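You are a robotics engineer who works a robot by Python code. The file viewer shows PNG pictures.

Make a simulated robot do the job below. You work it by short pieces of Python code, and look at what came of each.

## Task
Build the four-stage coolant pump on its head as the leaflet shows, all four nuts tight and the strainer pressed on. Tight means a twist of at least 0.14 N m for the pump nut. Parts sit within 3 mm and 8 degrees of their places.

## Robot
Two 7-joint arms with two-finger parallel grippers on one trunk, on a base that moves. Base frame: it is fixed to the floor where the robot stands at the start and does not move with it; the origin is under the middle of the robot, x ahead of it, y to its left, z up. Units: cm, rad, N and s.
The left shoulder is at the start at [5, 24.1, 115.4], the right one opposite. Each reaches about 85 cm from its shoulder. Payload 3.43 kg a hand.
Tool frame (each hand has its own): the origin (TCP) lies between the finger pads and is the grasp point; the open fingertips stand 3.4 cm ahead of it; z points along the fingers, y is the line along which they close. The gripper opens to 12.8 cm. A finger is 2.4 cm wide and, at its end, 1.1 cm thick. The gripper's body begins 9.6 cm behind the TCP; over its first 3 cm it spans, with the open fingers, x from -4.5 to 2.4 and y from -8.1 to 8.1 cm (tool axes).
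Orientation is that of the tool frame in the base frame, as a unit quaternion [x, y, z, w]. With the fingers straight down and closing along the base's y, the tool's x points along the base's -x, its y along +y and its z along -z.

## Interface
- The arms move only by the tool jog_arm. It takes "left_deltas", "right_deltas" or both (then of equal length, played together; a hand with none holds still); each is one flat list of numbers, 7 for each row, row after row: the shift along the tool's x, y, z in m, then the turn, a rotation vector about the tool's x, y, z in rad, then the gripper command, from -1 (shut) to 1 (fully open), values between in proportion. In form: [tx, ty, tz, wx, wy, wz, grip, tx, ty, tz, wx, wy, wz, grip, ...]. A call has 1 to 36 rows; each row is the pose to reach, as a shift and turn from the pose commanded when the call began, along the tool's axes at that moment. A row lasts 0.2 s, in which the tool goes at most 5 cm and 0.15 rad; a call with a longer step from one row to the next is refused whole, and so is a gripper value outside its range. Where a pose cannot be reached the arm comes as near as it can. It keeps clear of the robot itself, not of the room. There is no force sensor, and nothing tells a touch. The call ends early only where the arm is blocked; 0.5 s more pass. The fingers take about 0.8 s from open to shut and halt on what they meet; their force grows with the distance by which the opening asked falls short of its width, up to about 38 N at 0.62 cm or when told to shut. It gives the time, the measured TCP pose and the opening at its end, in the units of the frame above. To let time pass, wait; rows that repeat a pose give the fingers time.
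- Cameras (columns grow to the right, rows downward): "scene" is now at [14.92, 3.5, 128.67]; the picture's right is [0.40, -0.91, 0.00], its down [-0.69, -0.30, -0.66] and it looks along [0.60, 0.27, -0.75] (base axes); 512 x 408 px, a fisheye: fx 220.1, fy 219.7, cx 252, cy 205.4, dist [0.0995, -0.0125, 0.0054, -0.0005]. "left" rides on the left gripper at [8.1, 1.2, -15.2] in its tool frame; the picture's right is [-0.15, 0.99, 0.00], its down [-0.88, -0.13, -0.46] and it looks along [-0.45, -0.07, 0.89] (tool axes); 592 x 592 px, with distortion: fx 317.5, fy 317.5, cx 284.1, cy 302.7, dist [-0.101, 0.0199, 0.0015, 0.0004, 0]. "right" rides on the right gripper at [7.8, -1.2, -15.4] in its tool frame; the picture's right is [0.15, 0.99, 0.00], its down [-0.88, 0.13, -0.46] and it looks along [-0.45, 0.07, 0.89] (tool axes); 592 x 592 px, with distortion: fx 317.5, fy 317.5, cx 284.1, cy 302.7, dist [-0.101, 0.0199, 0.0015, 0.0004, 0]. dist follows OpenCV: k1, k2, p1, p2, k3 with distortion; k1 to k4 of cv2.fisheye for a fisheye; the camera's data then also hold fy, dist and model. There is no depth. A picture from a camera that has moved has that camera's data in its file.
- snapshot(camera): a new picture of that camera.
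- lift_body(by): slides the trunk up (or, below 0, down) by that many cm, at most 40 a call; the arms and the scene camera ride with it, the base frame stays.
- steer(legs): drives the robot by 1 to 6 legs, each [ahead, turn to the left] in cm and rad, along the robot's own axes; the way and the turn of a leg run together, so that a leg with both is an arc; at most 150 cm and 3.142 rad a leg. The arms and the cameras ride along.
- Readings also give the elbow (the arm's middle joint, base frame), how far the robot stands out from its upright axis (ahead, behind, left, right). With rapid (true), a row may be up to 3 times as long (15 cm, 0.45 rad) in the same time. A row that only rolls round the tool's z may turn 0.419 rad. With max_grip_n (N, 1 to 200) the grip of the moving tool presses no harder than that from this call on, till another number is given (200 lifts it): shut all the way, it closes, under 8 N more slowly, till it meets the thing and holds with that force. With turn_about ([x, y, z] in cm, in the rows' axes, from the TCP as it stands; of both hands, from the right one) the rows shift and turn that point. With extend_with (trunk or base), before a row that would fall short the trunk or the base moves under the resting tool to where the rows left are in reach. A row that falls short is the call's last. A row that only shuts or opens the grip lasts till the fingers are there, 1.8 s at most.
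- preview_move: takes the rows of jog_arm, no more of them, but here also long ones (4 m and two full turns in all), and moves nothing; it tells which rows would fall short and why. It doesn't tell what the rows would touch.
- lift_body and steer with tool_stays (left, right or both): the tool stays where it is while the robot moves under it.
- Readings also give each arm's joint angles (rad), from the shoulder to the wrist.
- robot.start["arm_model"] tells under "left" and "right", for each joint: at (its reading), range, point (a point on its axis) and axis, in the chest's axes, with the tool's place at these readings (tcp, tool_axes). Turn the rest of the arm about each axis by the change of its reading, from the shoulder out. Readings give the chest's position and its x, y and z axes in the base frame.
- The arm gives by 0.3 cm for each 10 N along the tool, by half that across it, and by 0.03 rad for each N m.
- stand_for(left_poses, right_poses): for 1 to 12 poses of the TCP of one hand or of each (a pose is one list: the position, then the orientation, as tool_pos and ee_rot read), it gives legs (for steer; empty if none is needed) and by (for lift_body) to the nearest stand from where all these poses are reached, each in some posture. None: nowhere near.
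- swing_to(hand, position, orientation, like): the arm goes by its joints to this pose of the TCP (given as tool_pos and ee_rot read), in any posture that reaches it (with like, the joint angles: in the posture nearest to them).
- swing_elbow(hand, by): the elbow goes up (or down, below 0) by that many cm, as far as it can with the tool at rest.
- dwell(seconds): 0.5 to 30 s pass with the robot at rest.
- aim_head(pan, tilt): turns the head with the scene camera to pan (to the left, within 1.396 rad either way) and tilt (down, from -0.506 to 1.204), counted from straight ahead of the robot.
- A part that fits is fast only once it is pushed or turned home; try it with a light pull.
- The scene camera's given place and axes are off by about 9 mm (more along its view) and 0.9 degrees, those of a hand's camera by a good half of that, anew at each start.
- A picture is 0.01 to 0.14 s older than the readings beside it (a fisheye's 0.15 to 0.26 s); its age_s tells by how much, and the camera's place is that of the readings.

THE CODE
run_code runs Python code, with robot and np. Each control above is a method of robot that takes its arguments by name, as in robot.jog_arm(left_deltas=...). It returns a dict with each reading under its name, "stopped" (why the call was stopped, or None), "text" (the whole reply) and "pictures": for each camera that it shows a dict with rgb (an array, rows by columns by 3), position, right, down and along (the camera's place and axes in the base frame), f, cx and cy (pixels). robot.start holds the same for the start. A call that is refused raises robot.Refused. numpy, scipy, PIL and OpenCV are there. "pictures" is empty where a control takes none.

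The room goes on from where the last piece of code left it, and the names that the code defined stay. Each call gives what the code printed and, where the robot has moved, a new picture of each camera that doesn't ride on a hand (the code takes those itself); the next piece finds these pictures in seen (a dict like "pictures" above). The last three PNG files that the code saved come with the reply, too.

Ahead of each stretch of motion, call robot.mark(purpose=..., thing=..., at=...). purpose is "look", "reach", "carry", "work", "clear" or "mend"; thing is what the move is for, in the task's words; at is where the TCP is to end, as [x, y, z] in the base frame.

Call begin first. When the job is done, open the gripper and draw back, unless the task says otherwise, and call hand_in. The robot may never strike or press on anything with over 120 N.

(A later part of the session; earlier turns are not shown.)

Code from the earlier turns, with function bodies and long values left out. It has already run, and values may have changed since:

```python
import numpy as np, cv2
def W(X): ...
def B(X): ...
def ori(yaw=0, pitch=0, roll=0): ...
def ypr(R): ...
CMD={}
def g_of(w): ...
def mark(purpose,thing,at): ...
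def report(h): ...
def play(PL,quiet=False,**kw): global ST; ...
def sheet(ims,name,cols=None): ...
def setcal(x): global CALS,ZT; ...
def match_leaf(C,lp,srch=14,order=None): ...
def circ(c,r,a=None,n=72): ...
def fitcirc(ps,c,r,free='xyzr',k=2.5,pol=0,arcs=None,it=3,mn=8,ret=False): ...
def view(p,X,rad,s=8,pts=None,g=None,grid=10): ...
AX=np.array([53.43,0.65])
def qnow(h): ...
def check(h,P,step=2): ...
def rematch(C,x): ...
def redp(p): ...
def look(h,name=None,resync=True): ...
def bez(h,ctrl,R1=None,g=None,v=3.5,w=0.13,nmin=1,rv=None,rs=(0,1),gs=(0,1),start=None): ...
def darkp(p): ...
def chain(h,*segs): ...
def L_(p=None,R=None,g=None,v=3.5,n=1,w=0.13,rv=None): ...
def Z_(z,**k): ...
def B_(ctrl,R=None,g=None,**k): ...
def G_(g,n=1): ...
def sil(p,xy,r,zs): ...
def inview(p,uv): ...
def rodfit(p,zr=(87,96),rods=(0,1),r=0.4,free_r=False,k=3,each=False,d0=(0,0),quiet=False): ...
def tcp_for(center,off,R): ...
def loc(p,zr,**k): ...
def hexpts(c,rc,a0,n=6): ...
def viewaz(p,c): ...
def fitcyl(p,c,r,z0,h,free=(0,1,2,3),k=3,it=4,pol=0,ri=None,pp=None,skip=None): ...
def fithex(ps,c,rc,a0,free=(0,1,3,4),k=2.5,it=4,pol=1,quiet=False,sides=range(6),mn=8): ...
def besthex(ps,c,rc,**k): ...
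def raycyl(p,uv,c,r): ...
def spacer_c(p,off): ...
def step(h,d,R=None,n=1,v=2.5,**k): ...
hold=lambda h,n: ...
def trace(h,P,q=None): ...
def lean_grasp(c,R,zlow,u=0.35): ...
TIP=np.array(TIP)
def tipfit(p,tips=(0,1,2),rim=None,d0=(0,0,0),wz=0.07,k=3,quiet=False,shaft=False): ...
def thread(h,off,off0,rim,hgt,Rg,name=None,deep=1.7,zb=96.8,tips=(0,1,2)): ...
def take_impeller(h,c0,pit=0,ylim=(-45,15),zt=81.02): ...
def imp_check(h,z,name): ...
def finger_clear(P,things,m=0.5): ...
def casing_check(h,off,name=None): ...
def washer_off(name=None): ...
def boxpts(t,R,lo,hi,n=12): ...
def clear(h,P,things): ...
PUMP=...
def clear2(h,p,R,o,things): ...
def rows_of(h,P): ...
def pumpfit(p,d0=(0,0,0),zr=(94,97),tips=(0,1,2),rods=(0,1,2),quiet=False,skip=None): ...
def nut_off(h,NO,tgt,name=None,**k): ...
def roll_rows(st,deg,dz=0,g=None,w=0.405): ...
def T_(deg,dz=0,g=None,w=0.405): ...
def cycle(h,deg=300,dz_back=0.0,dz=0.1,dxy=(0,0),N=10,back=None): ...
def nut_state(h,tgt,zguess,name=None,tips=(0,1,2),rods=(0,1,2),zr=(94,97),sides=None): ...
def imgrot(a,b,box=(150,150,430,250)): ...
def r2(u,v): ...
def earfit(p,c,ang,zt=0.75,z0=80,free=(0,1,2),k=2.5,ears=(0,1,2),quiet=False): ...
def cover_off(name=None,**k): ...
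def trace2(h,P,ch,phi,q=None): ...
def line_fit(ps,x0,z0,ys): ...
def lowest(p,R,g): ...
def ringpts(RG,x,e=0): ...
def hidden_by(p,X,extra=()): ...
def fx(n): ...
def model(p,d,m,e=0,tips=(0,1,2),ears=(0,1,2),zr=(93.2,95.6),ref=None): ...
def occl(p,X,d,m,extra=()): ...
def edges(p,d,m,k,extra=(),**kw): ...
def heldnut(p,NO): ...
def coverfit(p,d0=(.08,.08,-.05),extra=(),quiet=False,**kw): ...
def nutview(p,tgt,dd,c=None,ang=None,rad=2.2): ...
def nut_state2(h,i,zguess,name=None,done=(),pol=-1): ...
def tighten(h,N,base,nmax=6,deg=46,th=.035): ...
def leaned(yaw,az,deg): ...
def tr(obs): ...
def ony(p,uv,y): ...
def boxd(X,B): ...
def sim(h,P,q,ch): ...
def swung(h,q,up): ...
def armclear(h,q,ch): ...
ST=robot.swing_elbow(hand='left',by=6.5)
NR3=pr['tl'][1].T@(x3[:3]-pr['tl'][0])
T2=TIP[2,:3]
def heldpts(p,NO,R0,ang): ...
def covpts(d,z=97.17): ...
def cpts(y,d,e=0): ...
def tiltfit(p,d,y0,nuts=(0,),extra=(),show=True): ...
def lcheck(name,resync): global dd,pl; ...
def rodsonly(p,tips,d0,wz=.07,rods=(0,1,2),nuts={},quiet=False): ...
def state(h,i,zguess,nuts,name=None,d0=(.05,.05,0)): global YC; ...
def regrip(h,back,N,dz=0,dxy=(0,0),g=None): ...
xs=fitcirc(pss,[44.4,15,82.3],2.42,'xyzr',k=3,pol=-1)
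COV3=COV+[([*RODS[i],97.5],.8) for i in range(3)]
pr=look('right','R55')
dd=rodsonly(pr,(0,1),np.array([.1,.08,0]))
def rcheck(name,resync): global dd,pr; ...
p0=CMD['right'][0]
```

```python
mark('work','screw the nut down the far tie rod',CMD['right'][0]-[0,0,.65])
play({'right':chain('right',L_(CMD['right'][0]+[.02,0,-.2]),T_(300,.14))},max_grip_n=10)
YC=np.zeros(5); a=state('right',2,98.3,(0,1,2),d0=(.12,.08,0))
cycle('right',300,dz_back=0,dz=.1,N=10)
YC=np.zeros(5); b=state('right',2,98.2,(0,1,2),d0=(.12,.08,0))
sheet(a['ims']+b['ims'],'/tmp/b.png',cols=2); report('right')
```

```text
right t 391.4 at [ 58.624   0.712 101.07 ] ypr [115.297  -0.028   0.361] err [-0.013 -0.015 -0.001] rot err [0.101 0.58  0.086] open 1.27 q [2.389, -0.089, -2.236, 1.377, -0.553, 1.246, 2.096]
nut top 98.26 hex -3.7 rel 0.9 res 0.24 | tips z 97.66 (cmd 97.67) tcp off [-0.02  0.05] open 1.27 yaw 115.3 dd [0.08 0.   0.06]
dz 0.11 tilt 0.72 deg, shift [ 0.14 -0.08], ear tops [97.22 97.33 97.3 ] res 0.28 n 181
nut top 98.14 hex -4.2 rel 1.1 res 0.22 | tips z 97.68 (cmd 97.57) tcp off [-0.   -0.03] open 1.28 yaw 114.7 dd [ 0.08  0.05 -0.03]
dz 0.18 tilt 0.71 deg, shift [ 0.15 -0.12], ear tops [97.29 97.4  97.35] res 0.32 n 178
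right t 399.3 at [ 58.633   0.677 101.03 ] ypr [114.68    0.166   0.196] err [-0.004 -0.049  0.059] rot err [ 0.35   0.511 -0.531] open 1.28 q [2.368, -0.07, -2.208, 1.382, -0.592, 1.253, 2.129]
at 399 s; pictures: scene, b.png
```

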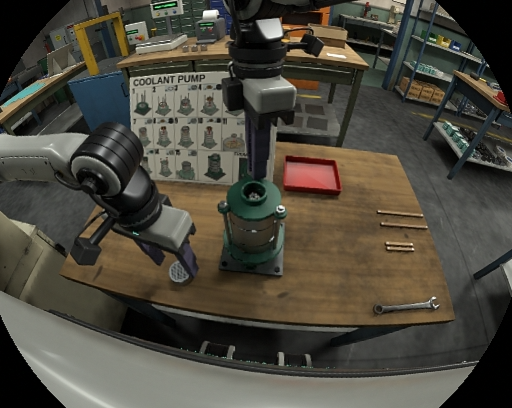

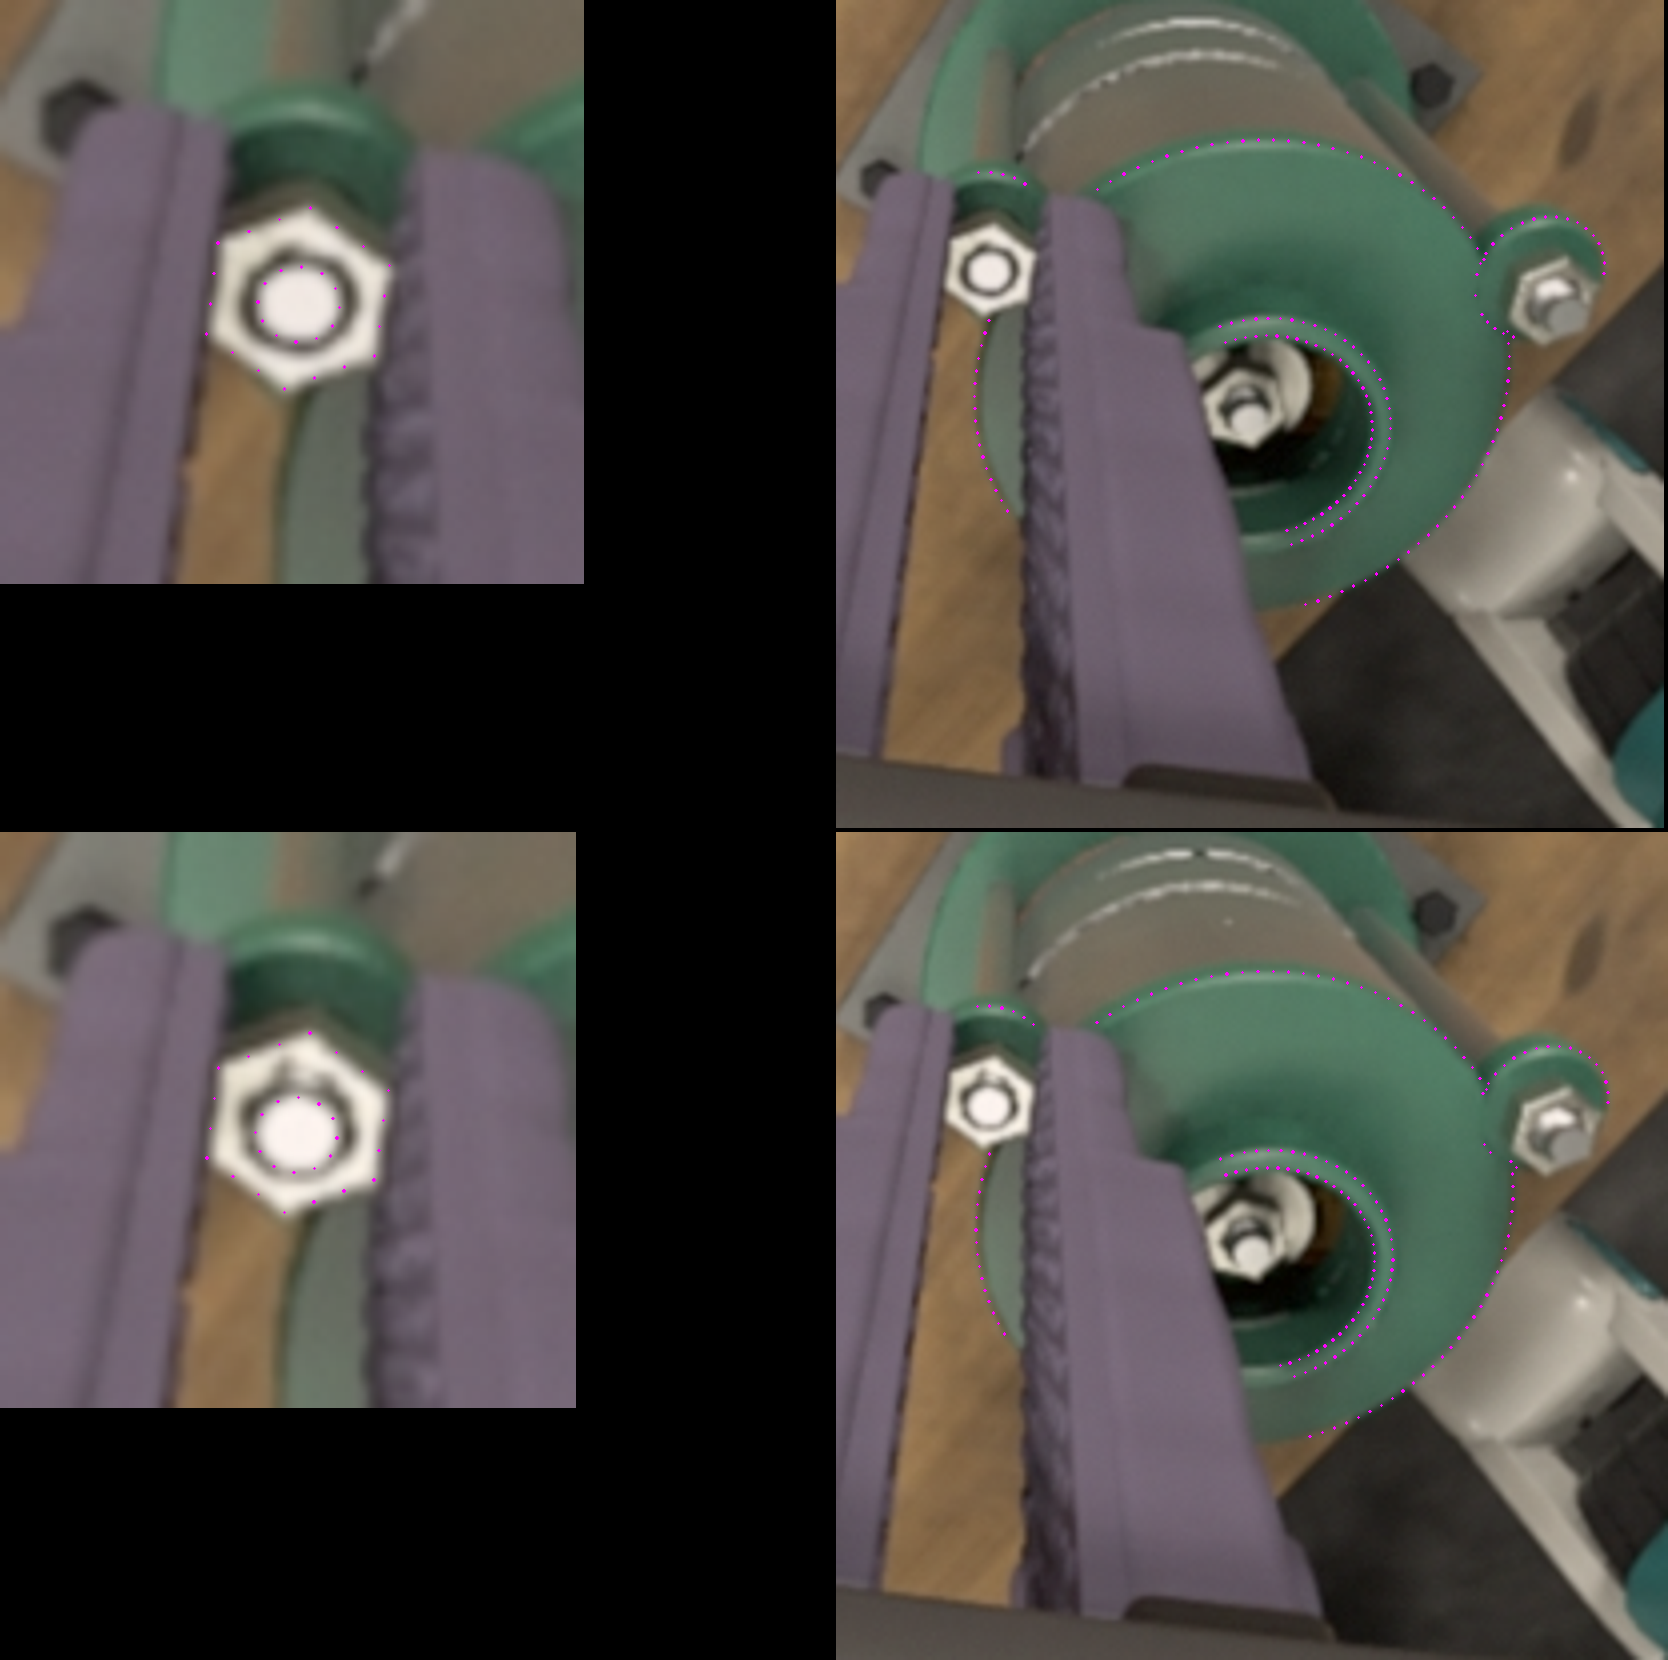

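```python
cycle('right',300,dz_back=-.02,dz=.1,N=10)
cycle('right',300,dz_back=-.04,dz=.1,N=10)
YC=np.zeros(5); b=state('right',2,97.93,(0,1,2),d0=(.12,.08,0))
sheet(b['ims'],'/tmp/b.png'); report('right')
```

```text
nut top 97.92 hex -4.5 rel 0.7 res 0.25 | tips z 97.49 (cmd 97.43) tcp off [-0.02  0.01] open 1.25 yaw 114.8 dd [0.18 0.12 0.04]
dz 0.14 tilt 0.61 deg, shift [ 0.15 -0.12], ear tops [97.25 97.35 97.32] res 0.26 n 178
right t 414.7 at [ 58.726   0.793 100.93 ] ypr [114.68   0.06   0.15] err [0.088 0.068 0.099] rot err [ 0.274  0.425 -0.531] open 1.25 q [2.356, -0.063, -2.192, 1.386, -0.613, 1.257, 2.143]
at 415 s; pictures: scene, b.png
```

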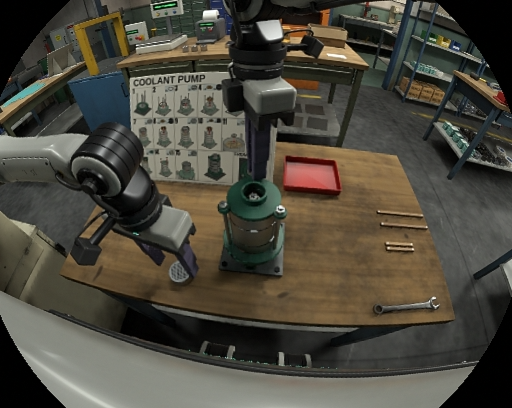

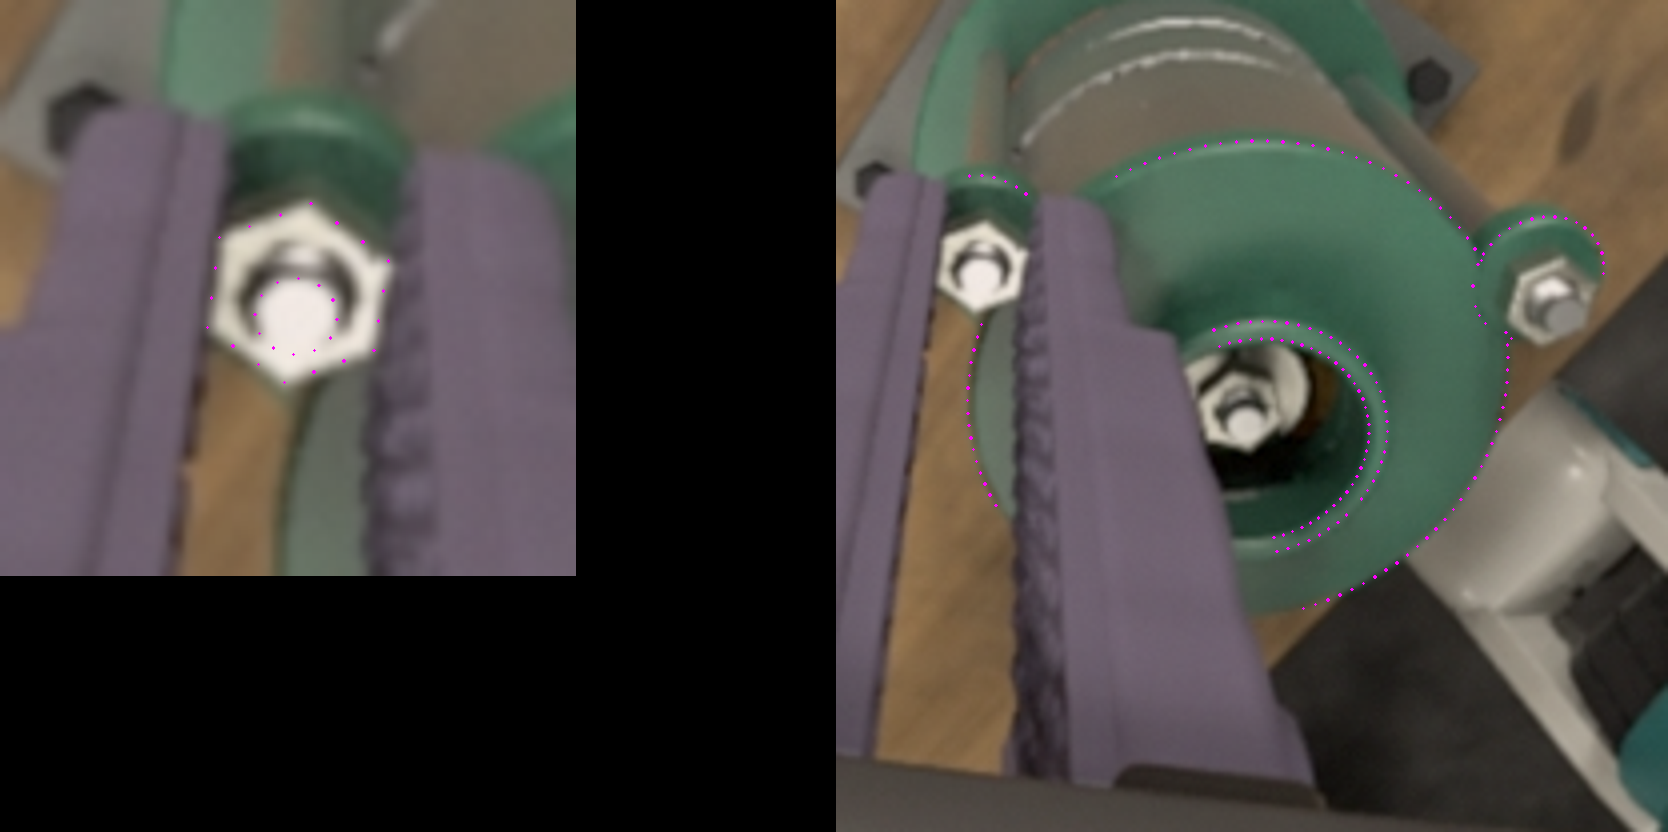

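```python
mark('work','tighten the nut on the far tie rod',CMD['right'][0])
o0=regrip('right',300,200,dz=.02); print('open',o0)
done=tighten('right',200,o0,nmax=7,deg=46)
YC=np.zeros(5); b=state('right',2,97.82,(0,1,2),d0=(.12,.08,0))
sheet(b['ims'],'/tmp/b.png'); report('right'); print(done)
```

```text
open 1.21
0 yaw 9.0 open 1.21 arm lag -0.21
1 yaw -36.9 open 1.21 arm lag -0.06
2 yaw -83.0 open 1.21 arm lag -0.23
3 yaw -128.9 open 1.21 arm lag -0.07
4 yaw -175.0 open 1.21 arm lag -0.22
5 yaw 139.3 open 1.21 arm lag 0.09
6 yaw 93.1 open 1.21 arm lag -0.1
nut top 97.73 hex -25.7 rel 1.2 res 0.30 | tips z 97.43 (cmd 97.41) tcp off [0.01 0.  ] open 1.21 yaw 93.1 dd [ 0.2   0.02 -0.02]
dz 0.14 tilt 0.67 deg, shift [ 0.15 -0.13], ear tops [97.26 97.31 97.36] res 0.39 n 238
right t 426.0 at [ 58.827   0.748 100.84 ] ypr [93.108 -0.413 -0.002] err [0.189 0.023 0.029] rot err [-0.131  0.239 -0.103] open 1.21 q [2.395, -0.094, -2.246, 1.388, -0.548, 1.232, 2.482]
False
at 426 s; pictures: scene, b.png
```

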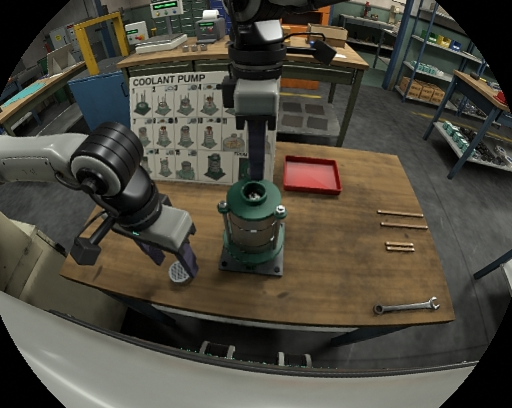

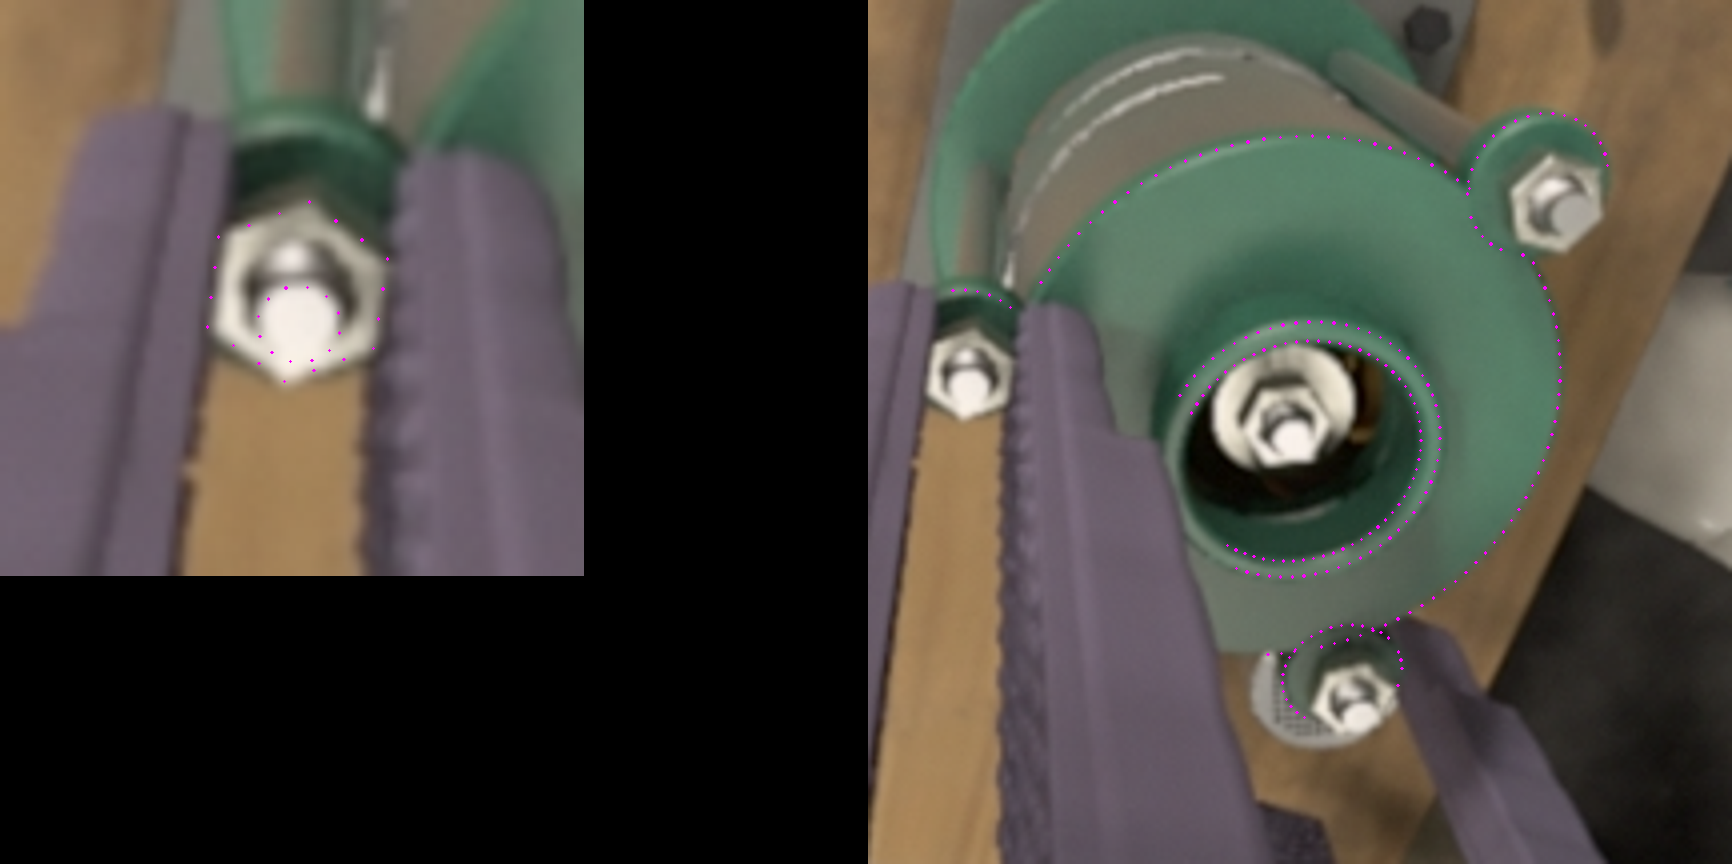

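```python
o0=regrip('right',180,200,dz=.0); print('open',o0)
done=tighten('right',200,o0,nmax=4,deg=46)
YC=np.zeros(5); b=state('right',2,97.78,(0,1,2),d0=(.12,.08,0))
sheet(b['ims'],'/tmp/b.png'); report('right'); print(done)
```

```text
open 1.21
0 yaw -132.5 open 1.22 arm lag 0.31
1 yaw -178.6 open 1.37 arm lag 0.16
nut top 97.64 hex 22.2 rel 20.8 res 0.22 | tips z 96.77 (cmd 97.41) tcp off [-0.3  -0.05] open 1.37 yaw -178.6 dd [0.37 0.07 0.77]
dz -0.35 tilt 14.08 deg, shift [0.13 0.06], ear tops [95.56 97.45 97.46] res 0.40 n 62
right t 431.3 at [ 58.683   0.639 100.96 ] ypr [-178.626    0.02     0.113] err [ 0.045 -0.087  0.149] rot err [0.168 0.283 0.163] open 1.37 q [2.203, 0.026, -1.97, 1.388, -0.869, 1.382, 1.122]
True
at 431 s; pictures: scene, b.png
```

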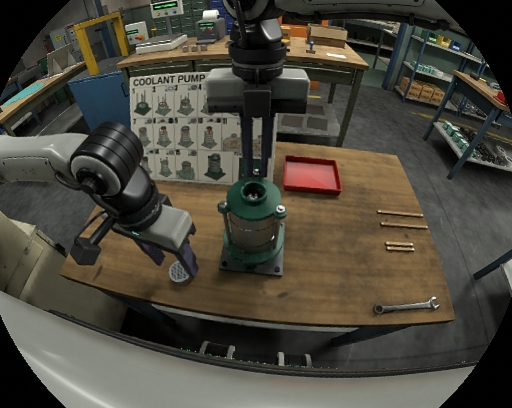

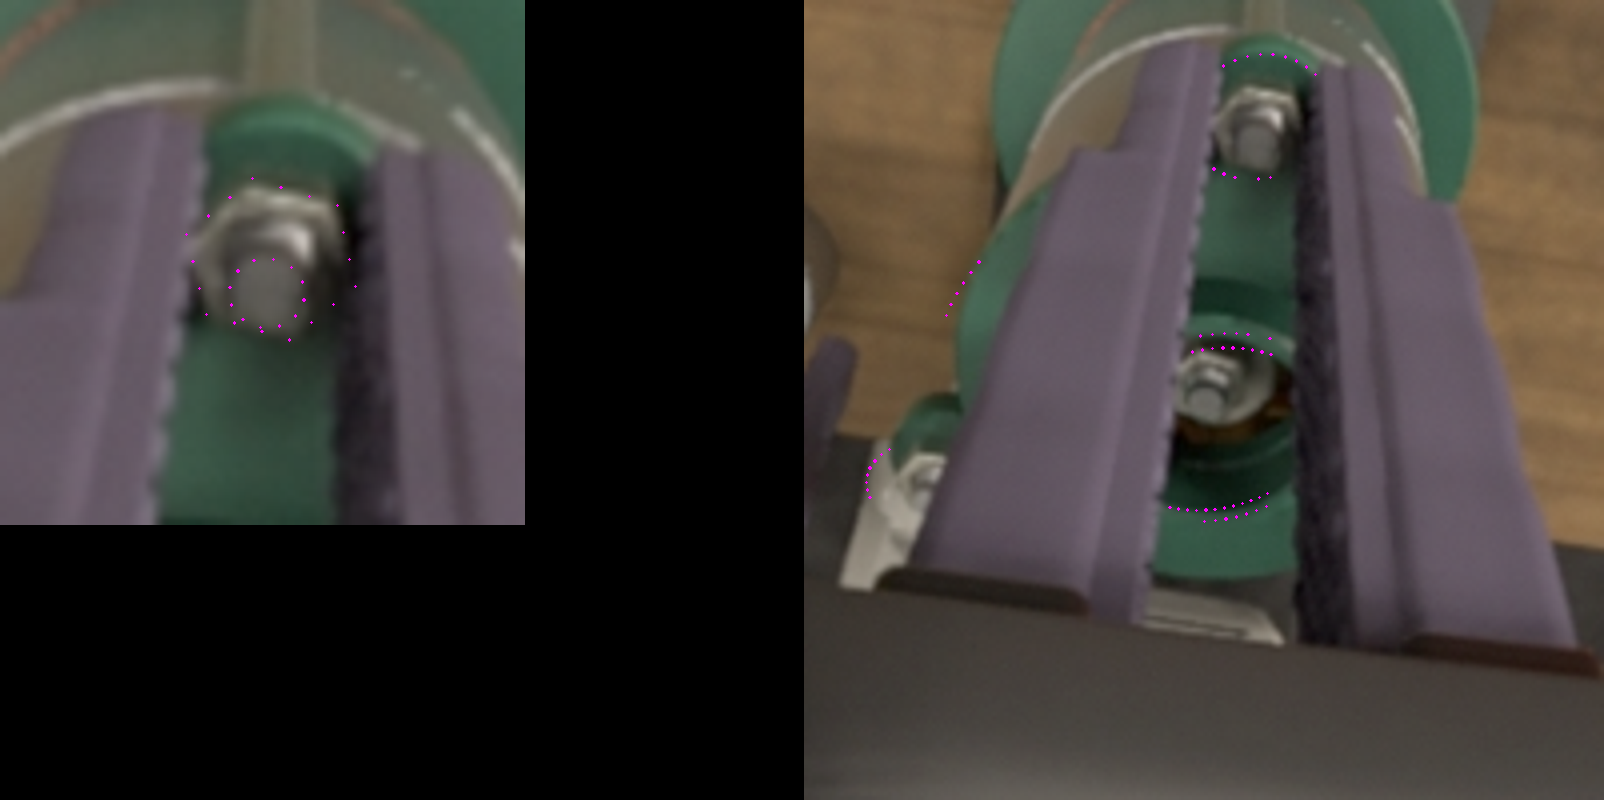

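```python
def hop(h,i,yaw,z=100.85,off=(.12,.06)):
    p0=CMD[h][0]; t=np.array([TIP[i,0]+off[0],TIP[i,1]+off[1],z])
    return chain(h,G_(g_of(2.3)),L_(p0+[0,0,1.2]),B_([p0+[0,0,2.6],t+[0,0,2.6],t+[0,0,1.2]],ori(yaw),v=2.2),L_(t,n=2))
P=hop('right',1,145); print(len(P),np.round([clear('right',[x],COV3) for x in P],1))
print(robot.preview_move(right_deltas=rows_of('right',P+roll_rows(P[-1],30)))['text'])
# strainer measurement from the hover picture
pl=look('left','L43'); xs2=fitcirc([pl],xs[:3],xs[3],'xyr',k=3,pol=-1)
cy=fitcyl(pl,xs2[:2],2.43,80,2.5); print(cy)
view(pl,xs2[:3],4,10,[circ(xs2[:3],xs2[3],n=36),circ([*xs2[:2],80],xs2[3],n=36)],g=.7,grid=0).save('/tmp/a.png')
```

```text
9 [0.3 0.8 1.1 1.2 1.2 0.9 0.8 0.4 0.2]
every row is in reach
  circ [44.345 14.801 82.568  2.411] med res 0.15 90
  cyl [44.258 14.804  2.42   2.726  0.    80.   ] res 0.15
[44.258 14.804  2.42   2.726  0.    80.   ]
at 431 s; pictures: scene, a.png
```

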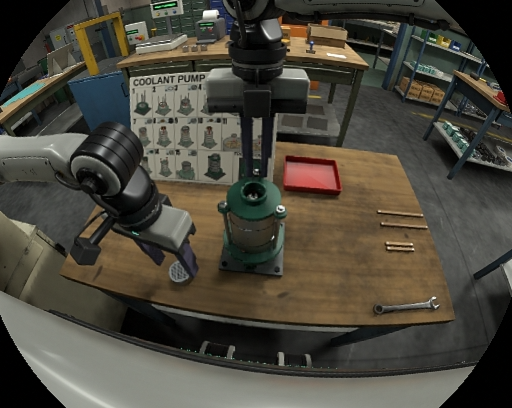

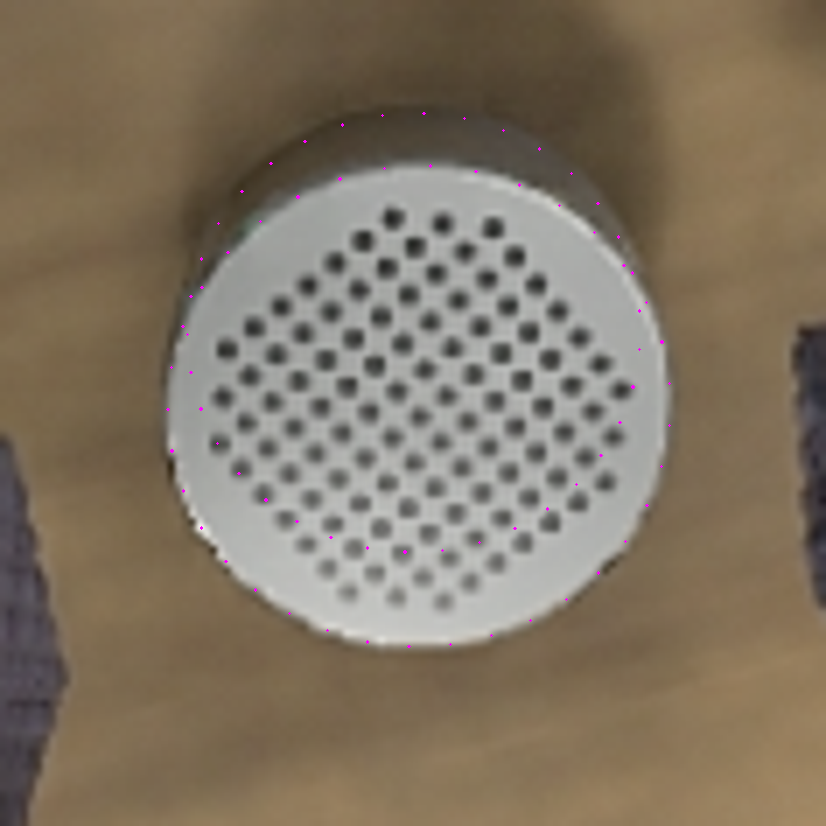

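```python
mark('work','recheck the nut on the left tie rod',P[-1][0])
play({'right':P},max_grip_n=200)
YC=np.zeros(5); a=state('right',1,97.82,(0,1,2),d0=(.12,.06,0))
sheet(a['ims'],'/tmp/b.png')
```

```text
right t 433.9 at [ 50.983   5.221 101.   ] ypr [144.88    0.551   0.194] err [0.026 0.022 0.15 ] rot err [ 0.158  0.563 -0.119] open 2.25 q [2.382, -0.093, -2.004, 1.536, -0.674, 1.241, 1.876]
nut top 97.72 hex 29.5 rel 4.6 res 0.18 | tips z 97.59 (cmd 97.45) tcp off [ 0.07 -0.  ] open 2.25 yaw 144.9 dd [ 0.09  0.04 -0.03]
dz 0.06 tilt 1.71 deg, shift [ 0.1  -0.09], ear tops [97.12 97.38 97.2 ] res 0.40 n 319
at 434 s; pictures: scene, b.png
```

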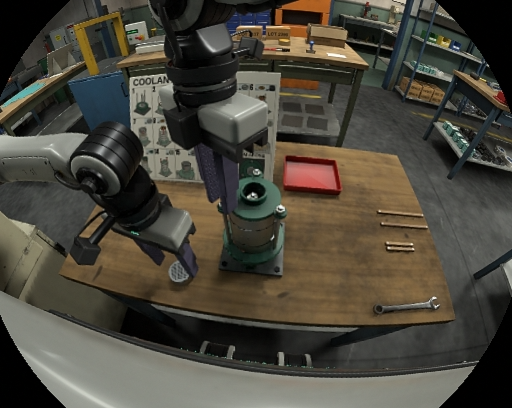

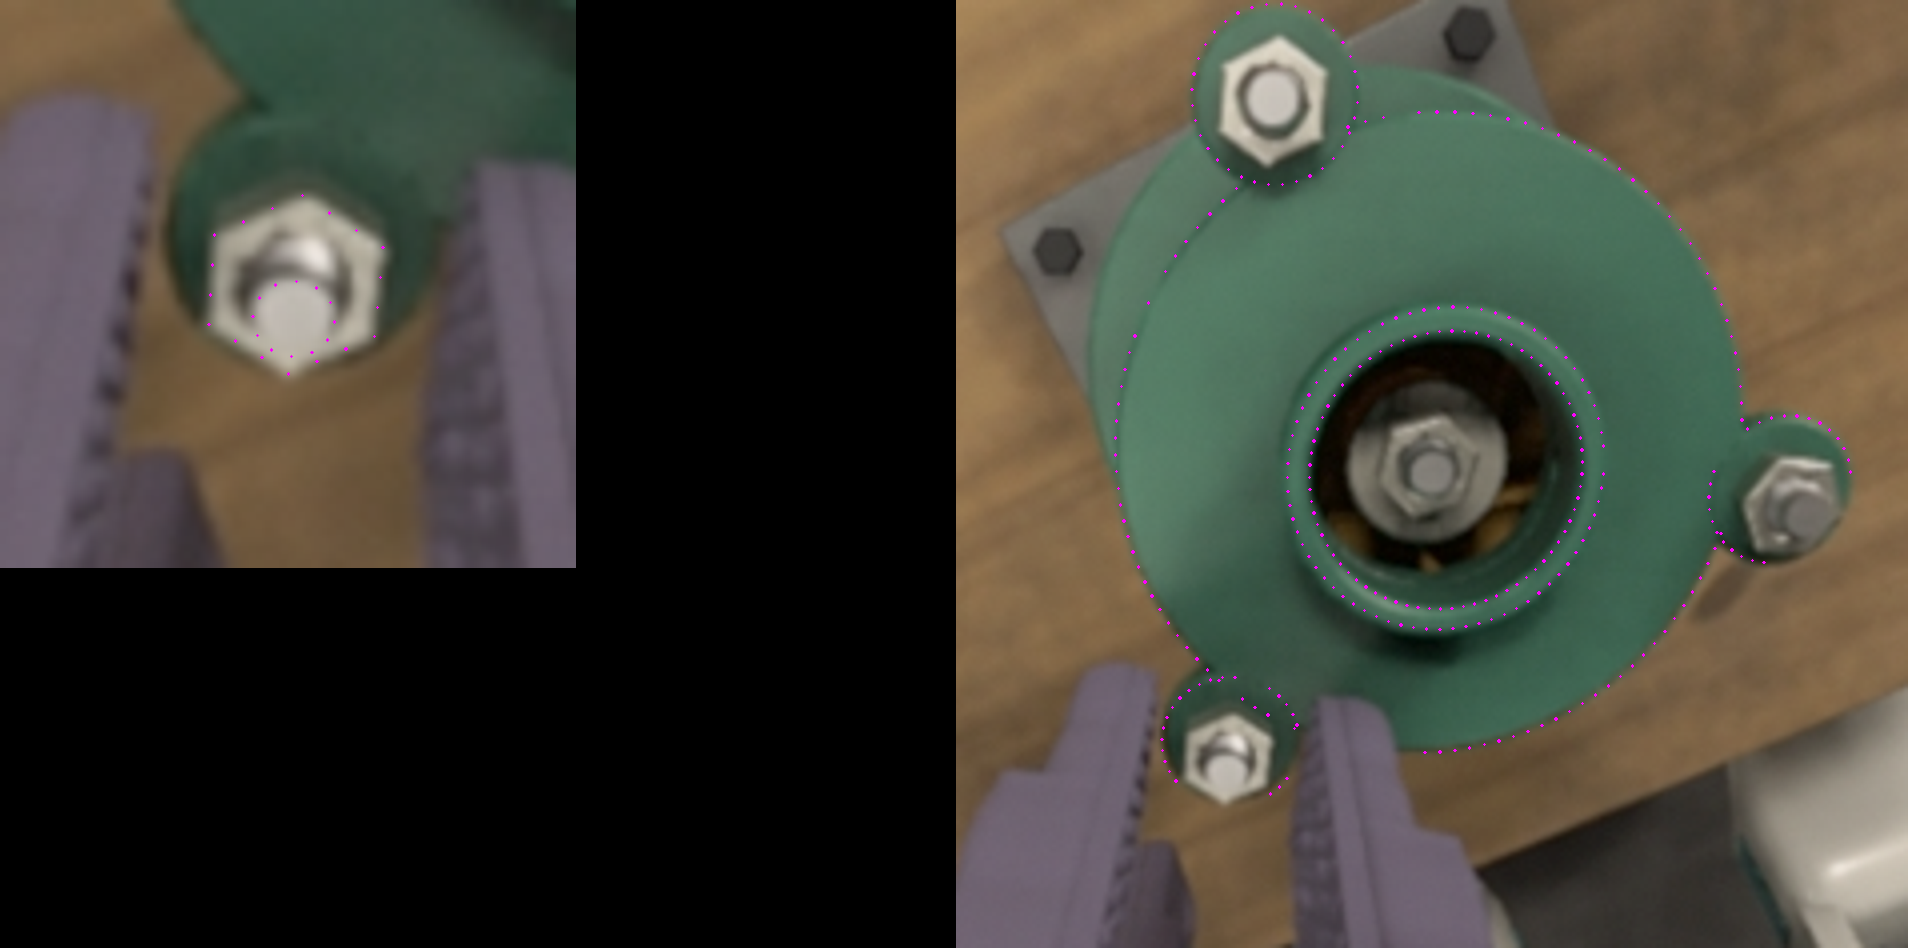

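```python
p0=CMD['right'][0]
play({'right':chain('right',L_(p0+[-.04,0,-.17],ori(149.5)),G_(-1.0))},max_grip_n=200); o0=ST['right_opening']
YC=np.zeros(5); a=state('right',1,97.76,(0,1,2),d0=(.12,.06,0))
done=tighten('right',200,o0,nmax=1,deg=23)
YC=np.zeros(5); b=state('right',1,97.76,(0,1,2),d0=(.12,.06,0))
sheet([a['ims'][0],b['ims'][0]],'/tmp/b.png'); print(done)
```

```text
right t 434.8 at [ 50.982   5.126 100.82 ] ypr [149.272   0.24   -0.09 ] err [ 0.065 -0.073  0.14 ] rot err [ 0.2    0.16  -0.228] open 1.22 q [2.372, -0.087, -1.991, 1.545, -0.696, 1.241, 1.819]
nut top 97.76 hex 27.7 rel -1.6 res 0.21 | tips z 97.47 (cmd 97.28) tcp off [ 0.06 -0.05] open 1.22 yaw 149.3 dd [ 0.09  0.04 -0.06]
dz 0.10 tilt 1.90 deg, shift [ 0.09 -0.09], ear tops [97.14 97.43 97.22] res 0.49 n 303
0 yaw 127.0 open 1.35 arm lag 0.51
nut top 97.79 hex 28.3 rel 21.4 res 0.23 | tips z 97.46 (cmd 97.28) tcp off [-0.01  0.01] open 1.35 yaw 127.0 dd [ 0.12  0.01 -0.07]
dz 0.08 tilt 1.61 deg, shift [ 0.08 -0.09], ear tops [97.15 97.39 97.2 ] res 0.37 n 298
True
at 435 s; pictures: scene, b.png
```

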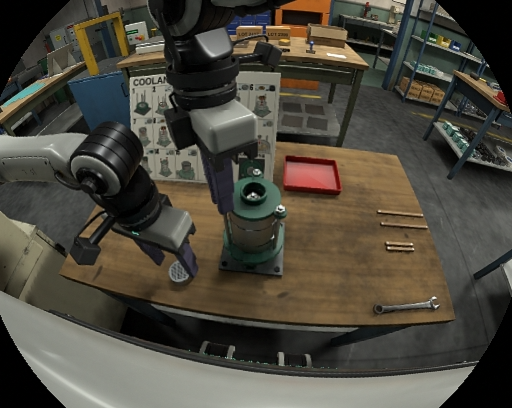

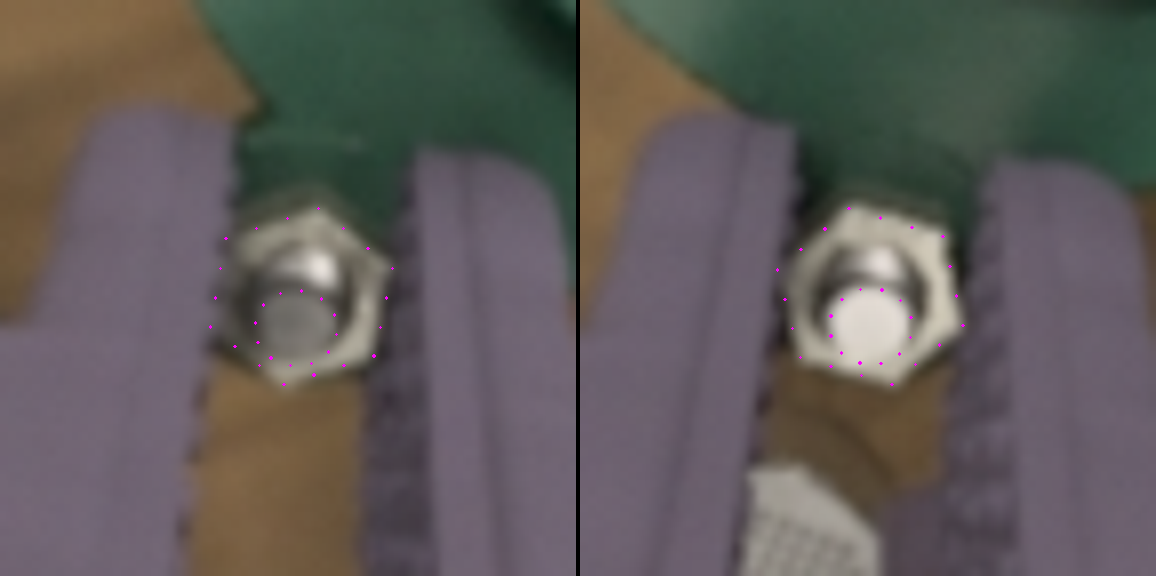

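```python
P=hop('right',0,118.5,z=100.72,off=(.08,.0)); print(np.round([clear('right',[x],COV3) for x in P],1))
pv=robot.preview_move(right_deltas=rows_of('right',P+roll_rows(P[-1],25)))['text']; print(pv)
if 'fall short' not in pv:
    mark('work','recheck the nut on the right tie rod',P[-1][0])
    play({'right':P+[(P[-1][0],P[-1][1],-1.0)]},max_grip_n=200); o0=ST['right_opening']
    YC=np.zeros(5); a=state('right',0,97.76,(0,1,2),d0=(.12,.04,0))
    if abs(a['rel'])<8 and 97.15<a['tcp'][2]-3.4<97.55:
        done=tighten('right',200,o0,nmax=1,deg=23)
        YC=np.zeros(5); b=state('right',0,97.76,(0,1,2),d0=(.12,.04,0))
    sheet([a['ims'][0],b['ims'][0],b['ims'][1]],'/tmp/b.png'); print(done)
```

```text
[0.2 0.6 1.  1.  1.  1.  0.7 0.4 0.4 0.2]
every row is in reach
right t 438.7 at [ 51.006  -3.846 100.92 ] ypr [118.277   0.13    0.297] err [ 0.086 -0.008  0.2  ] rot err [-0.027  0.323 -0.223] open 1.23 q [2.512, 0.124, -2.152, 1.805, -0.642, 1.14, 2.231]
nut top 97.80 hex -0.9 rel 0.9 res 0.28 | tips z 97.48 (cmd 97.32) tcp off [ 0.03 -0.04] open 1.23 yaw 118.1 dd [0.14 0.01 0.02]
dz -0.03 tilt 0.87 deg, shift [ 0.11 -0.07], ear tops [97.1  97.22 97.11] res 0.31 n 192
0 yaw 95.8 open 1.36 arm lag 0.34
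nut top 97.77 hex -1.4 rel 22.8 res 0.15 | tips z 97.52 (cmd 97.32) tcp off [ 0.   -0.09] open 1.36 yaw 95.8 dd [ 0.13  0.06 -0.01]
dz 0.01 tilt 1.07 deg, shift [ 0.09 -0.11], ear tops [97.1  97.27 97.18] res 0.28 n 144
True
at 439 s; pictures: scene
```

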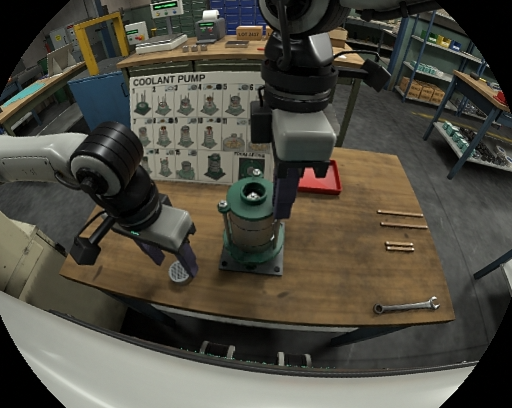

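```python
ch=W(ST['chest position']); pl=look('left','L44'); xs2=fitcirc([pl],[44.3,14.8,82.65],2.42,'xyr',k=3,pol=-1)
GS=np.array([xs2[0],xs2[1],84.1])
PLf=chain('left',L_(GS,ori(-10),n=4))
q2,o=sim('left',PLf,qnow('left'),ch); print(o.round(1),q2)
print(np.round([clear('left',[x],COV3+PUMP) for x in PLf],1))
p0=CMD['right'][0]
PRt=chain('right',G_(g_of(2.3)),B_([p0+[0,0,3],p0+[0,-4,5.5],[50,-27,106]],ori(140),g_of(4),gs=(.4,1),v=3))
print(len(PRt),robot.preview_move(right_deltas=rows_of('right',PRt))['text'])
```

```text
circ [44.329 14.8   82.65   2.403] med res 0.15 90
[[  4.4   0.   41.3  44.6 112.6   1.5  -1.8  -1.6]
 [  4.    0.   41.3  44.6 112.1   1.5  -1.8  -1.6]
 [  3.5   0.   41.4  44.6 111.6   1.5  -1.8  -1.6]
 [  3.1   0.   41.4  44.5 111.1   1.5  -1.8  -1.7]] [ 1.573  0.895 -1.729  2.414 -1.687  1.466 -1.777]
[5. 5. 5. 5.]
11 every row is in reach
at 439 s; pictures: scene
```

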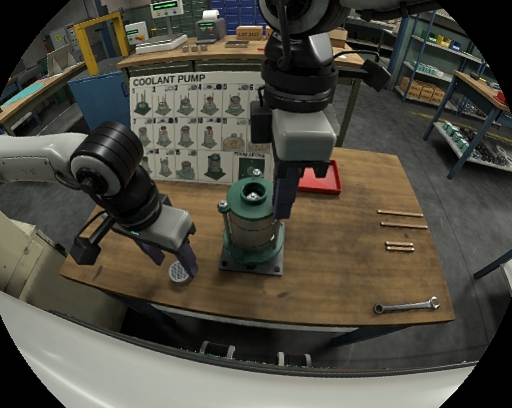

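```python
PLf=hold('left',5)+chain('left',L_(GS,ori(-10),n=5)); PLf+=[(GS,ori(-10),g_of(3.8))]
mark('reach','strainer',GS)
play({'left':PLf,'right':PRt},max_grip_n=30)
pl=look('left','L45',False); t,R=pl['tl']; print(pl['open'])
xs3=fitcirc([pl],[*xs2[:2],82.65],2.41,'xyr',k=3,pol=-1,arcs=[[(-70,50),(110,230)]])
cy=fitcyl(pl,xs3[:2],2.42,80,2.65)
view(pl,xs3[:3],4,10,[circ(xs3[:3],xs3[3],n=36),circ([*xs3[:2],80],xs3[3],n=36)],g=.7,grid=0).save('/tmp/a.png')
print(R.T@(xs3[:3]-t))
```

```text
left t 443.1 at [44.334 14.972 84.17 ] ypr [-9.961 -0.     0.   ] err [0.005 0.172 0.07 ] rot err [0.    0.    0.039] open 4.91 q [1.567, 0.904, -1.721, 2.419, -1.688, 1.473, -1.782]
right t 443.1 at [ 50.09  -27.135 106.17 ] ypr [140.001   0.113   0.021] err [ 0.09  -0.135  0.17 ] rot err [0.056 0.1   0.001] open 4.24 q [2.569, 0.918, -2.124, 2.023, -0.946, 1.604, 1.632]
4.91
  circ [44.321 14.869 82.65   2.414] med res 0.1 80
  cyl [44.314 14.865  2.477  2.533  0.    80.   ] res 0.13
[-0.035  0.008  1.43 ]
at 443 s; pictures: scene, a.png
```

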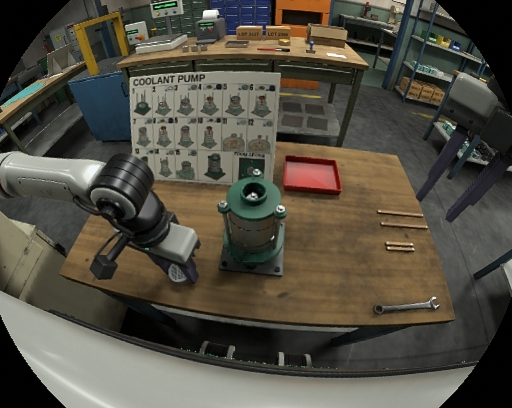

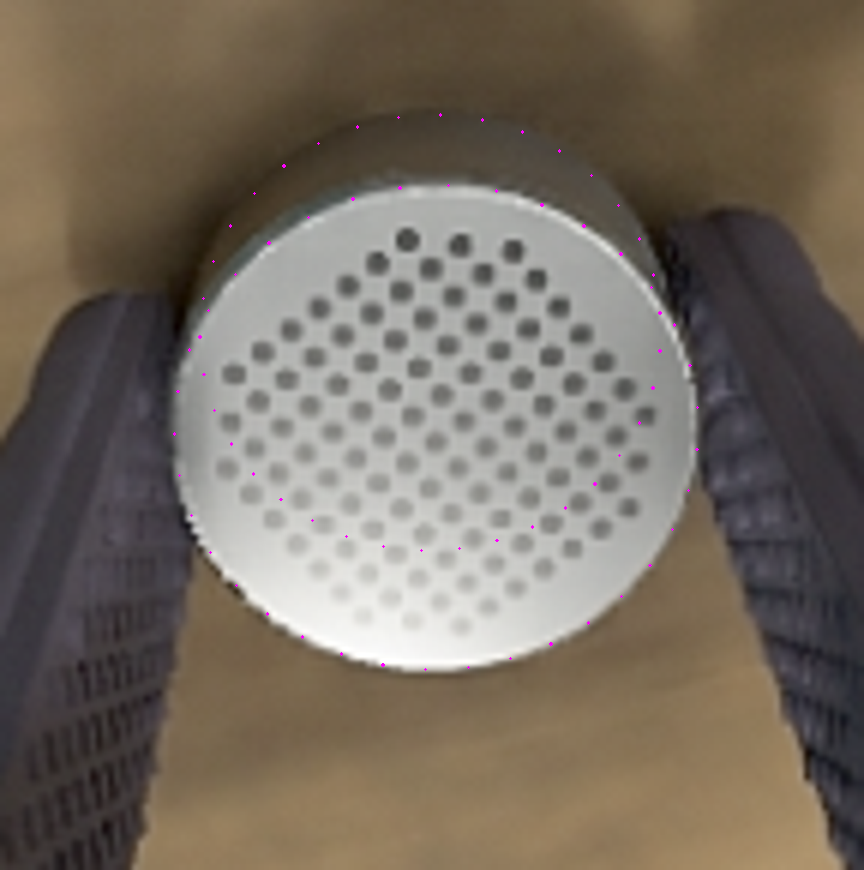

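```python
SO=np.array([-.035,.008,1.5]); SH_=2.6
HP=np.array([AX[0]+.1,AX[1]-.02,106.2]); p0=CMD['left'][0]
PLf=chain('left',B_([p0+[0,0,10],p0+[0,0,22],HP+[-2,3,2],HP],ori(0),v=3))
STR=lambda P:min((np.linalg.norm(np.maximum(0,np.c_[np.linalg.norm((np.array([a for a,_ in COV3+PUMP])-p)[:,:2],axis=1)-2.5,abs(np.array([a for a,_ in COV3+PUMP])[:,2]-p[2]+2.8)-1.3]),axis=1)-np.array([r for _,r in COV3+PUMP])).min() for p,R,g in P)
q2,o=sim('left',PLf,qnow('left'),ch); print(len(PLf),o[:,0].min(),clear('left',PLf,COV3+PUMP),STR(PLf))
pv=robot.preview_move(left_deltas=rows_of('left',PLf))['text']; print(pv)
if 'fall short' not in pv and o[:,0].min()>2 and STR(PLf)>1.5:
    mark('carry','strainer to the cover neck',HP-[0,0,4.9])
    play({'left':PLf},max_grip_n=30)
    pl=look('left','L46'); t,R=pl['tl']; c=t+R@SO
    dd=rodsonly(pl,(0,1),np.array([.03,.05,0])); i1=view(pl,[*AX,99],7,-5,[pl['dbg'],circ(c,2.41,n=36)],g=.8,grid=0)
    YC=tiltfit(pl,dd,np.array([0,0,0,.05,-.05]),nuts=(0,1,2),extra=[(c,2.55,c[2]-SH_,c[2])])
    sheet([i1,view(pl,[*AX,99],7,-5,[pl['dbg']],g=.8,grid=0)],'/tmp/b.png'); print(c-dd)
```

```text
13 3.835267276232858 3.23 2.8753026265104547
every row is in reach
left t 446.2 at [ 53.584   0.779 106.23 ] ypr [ 0.206 -0.226  0.038] err [0.054 0.149 0.03 ] rot err [0.038 0.226 0.205] open 4.91 q [1.977, 0.328, -1.454, 1.684, -1.148, 1.763, -1.705]
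rods only [0.05  0.035 0.095] 0.3 129
dz -0.00 tilt 0.90 deg, shift [ 0.08 -0.04], ear tops [97.09 97.17 97.24] res 0.40 n 156
[ 53.498   0.745 104.581]
at 446 s; pictures: scene, b.png
```

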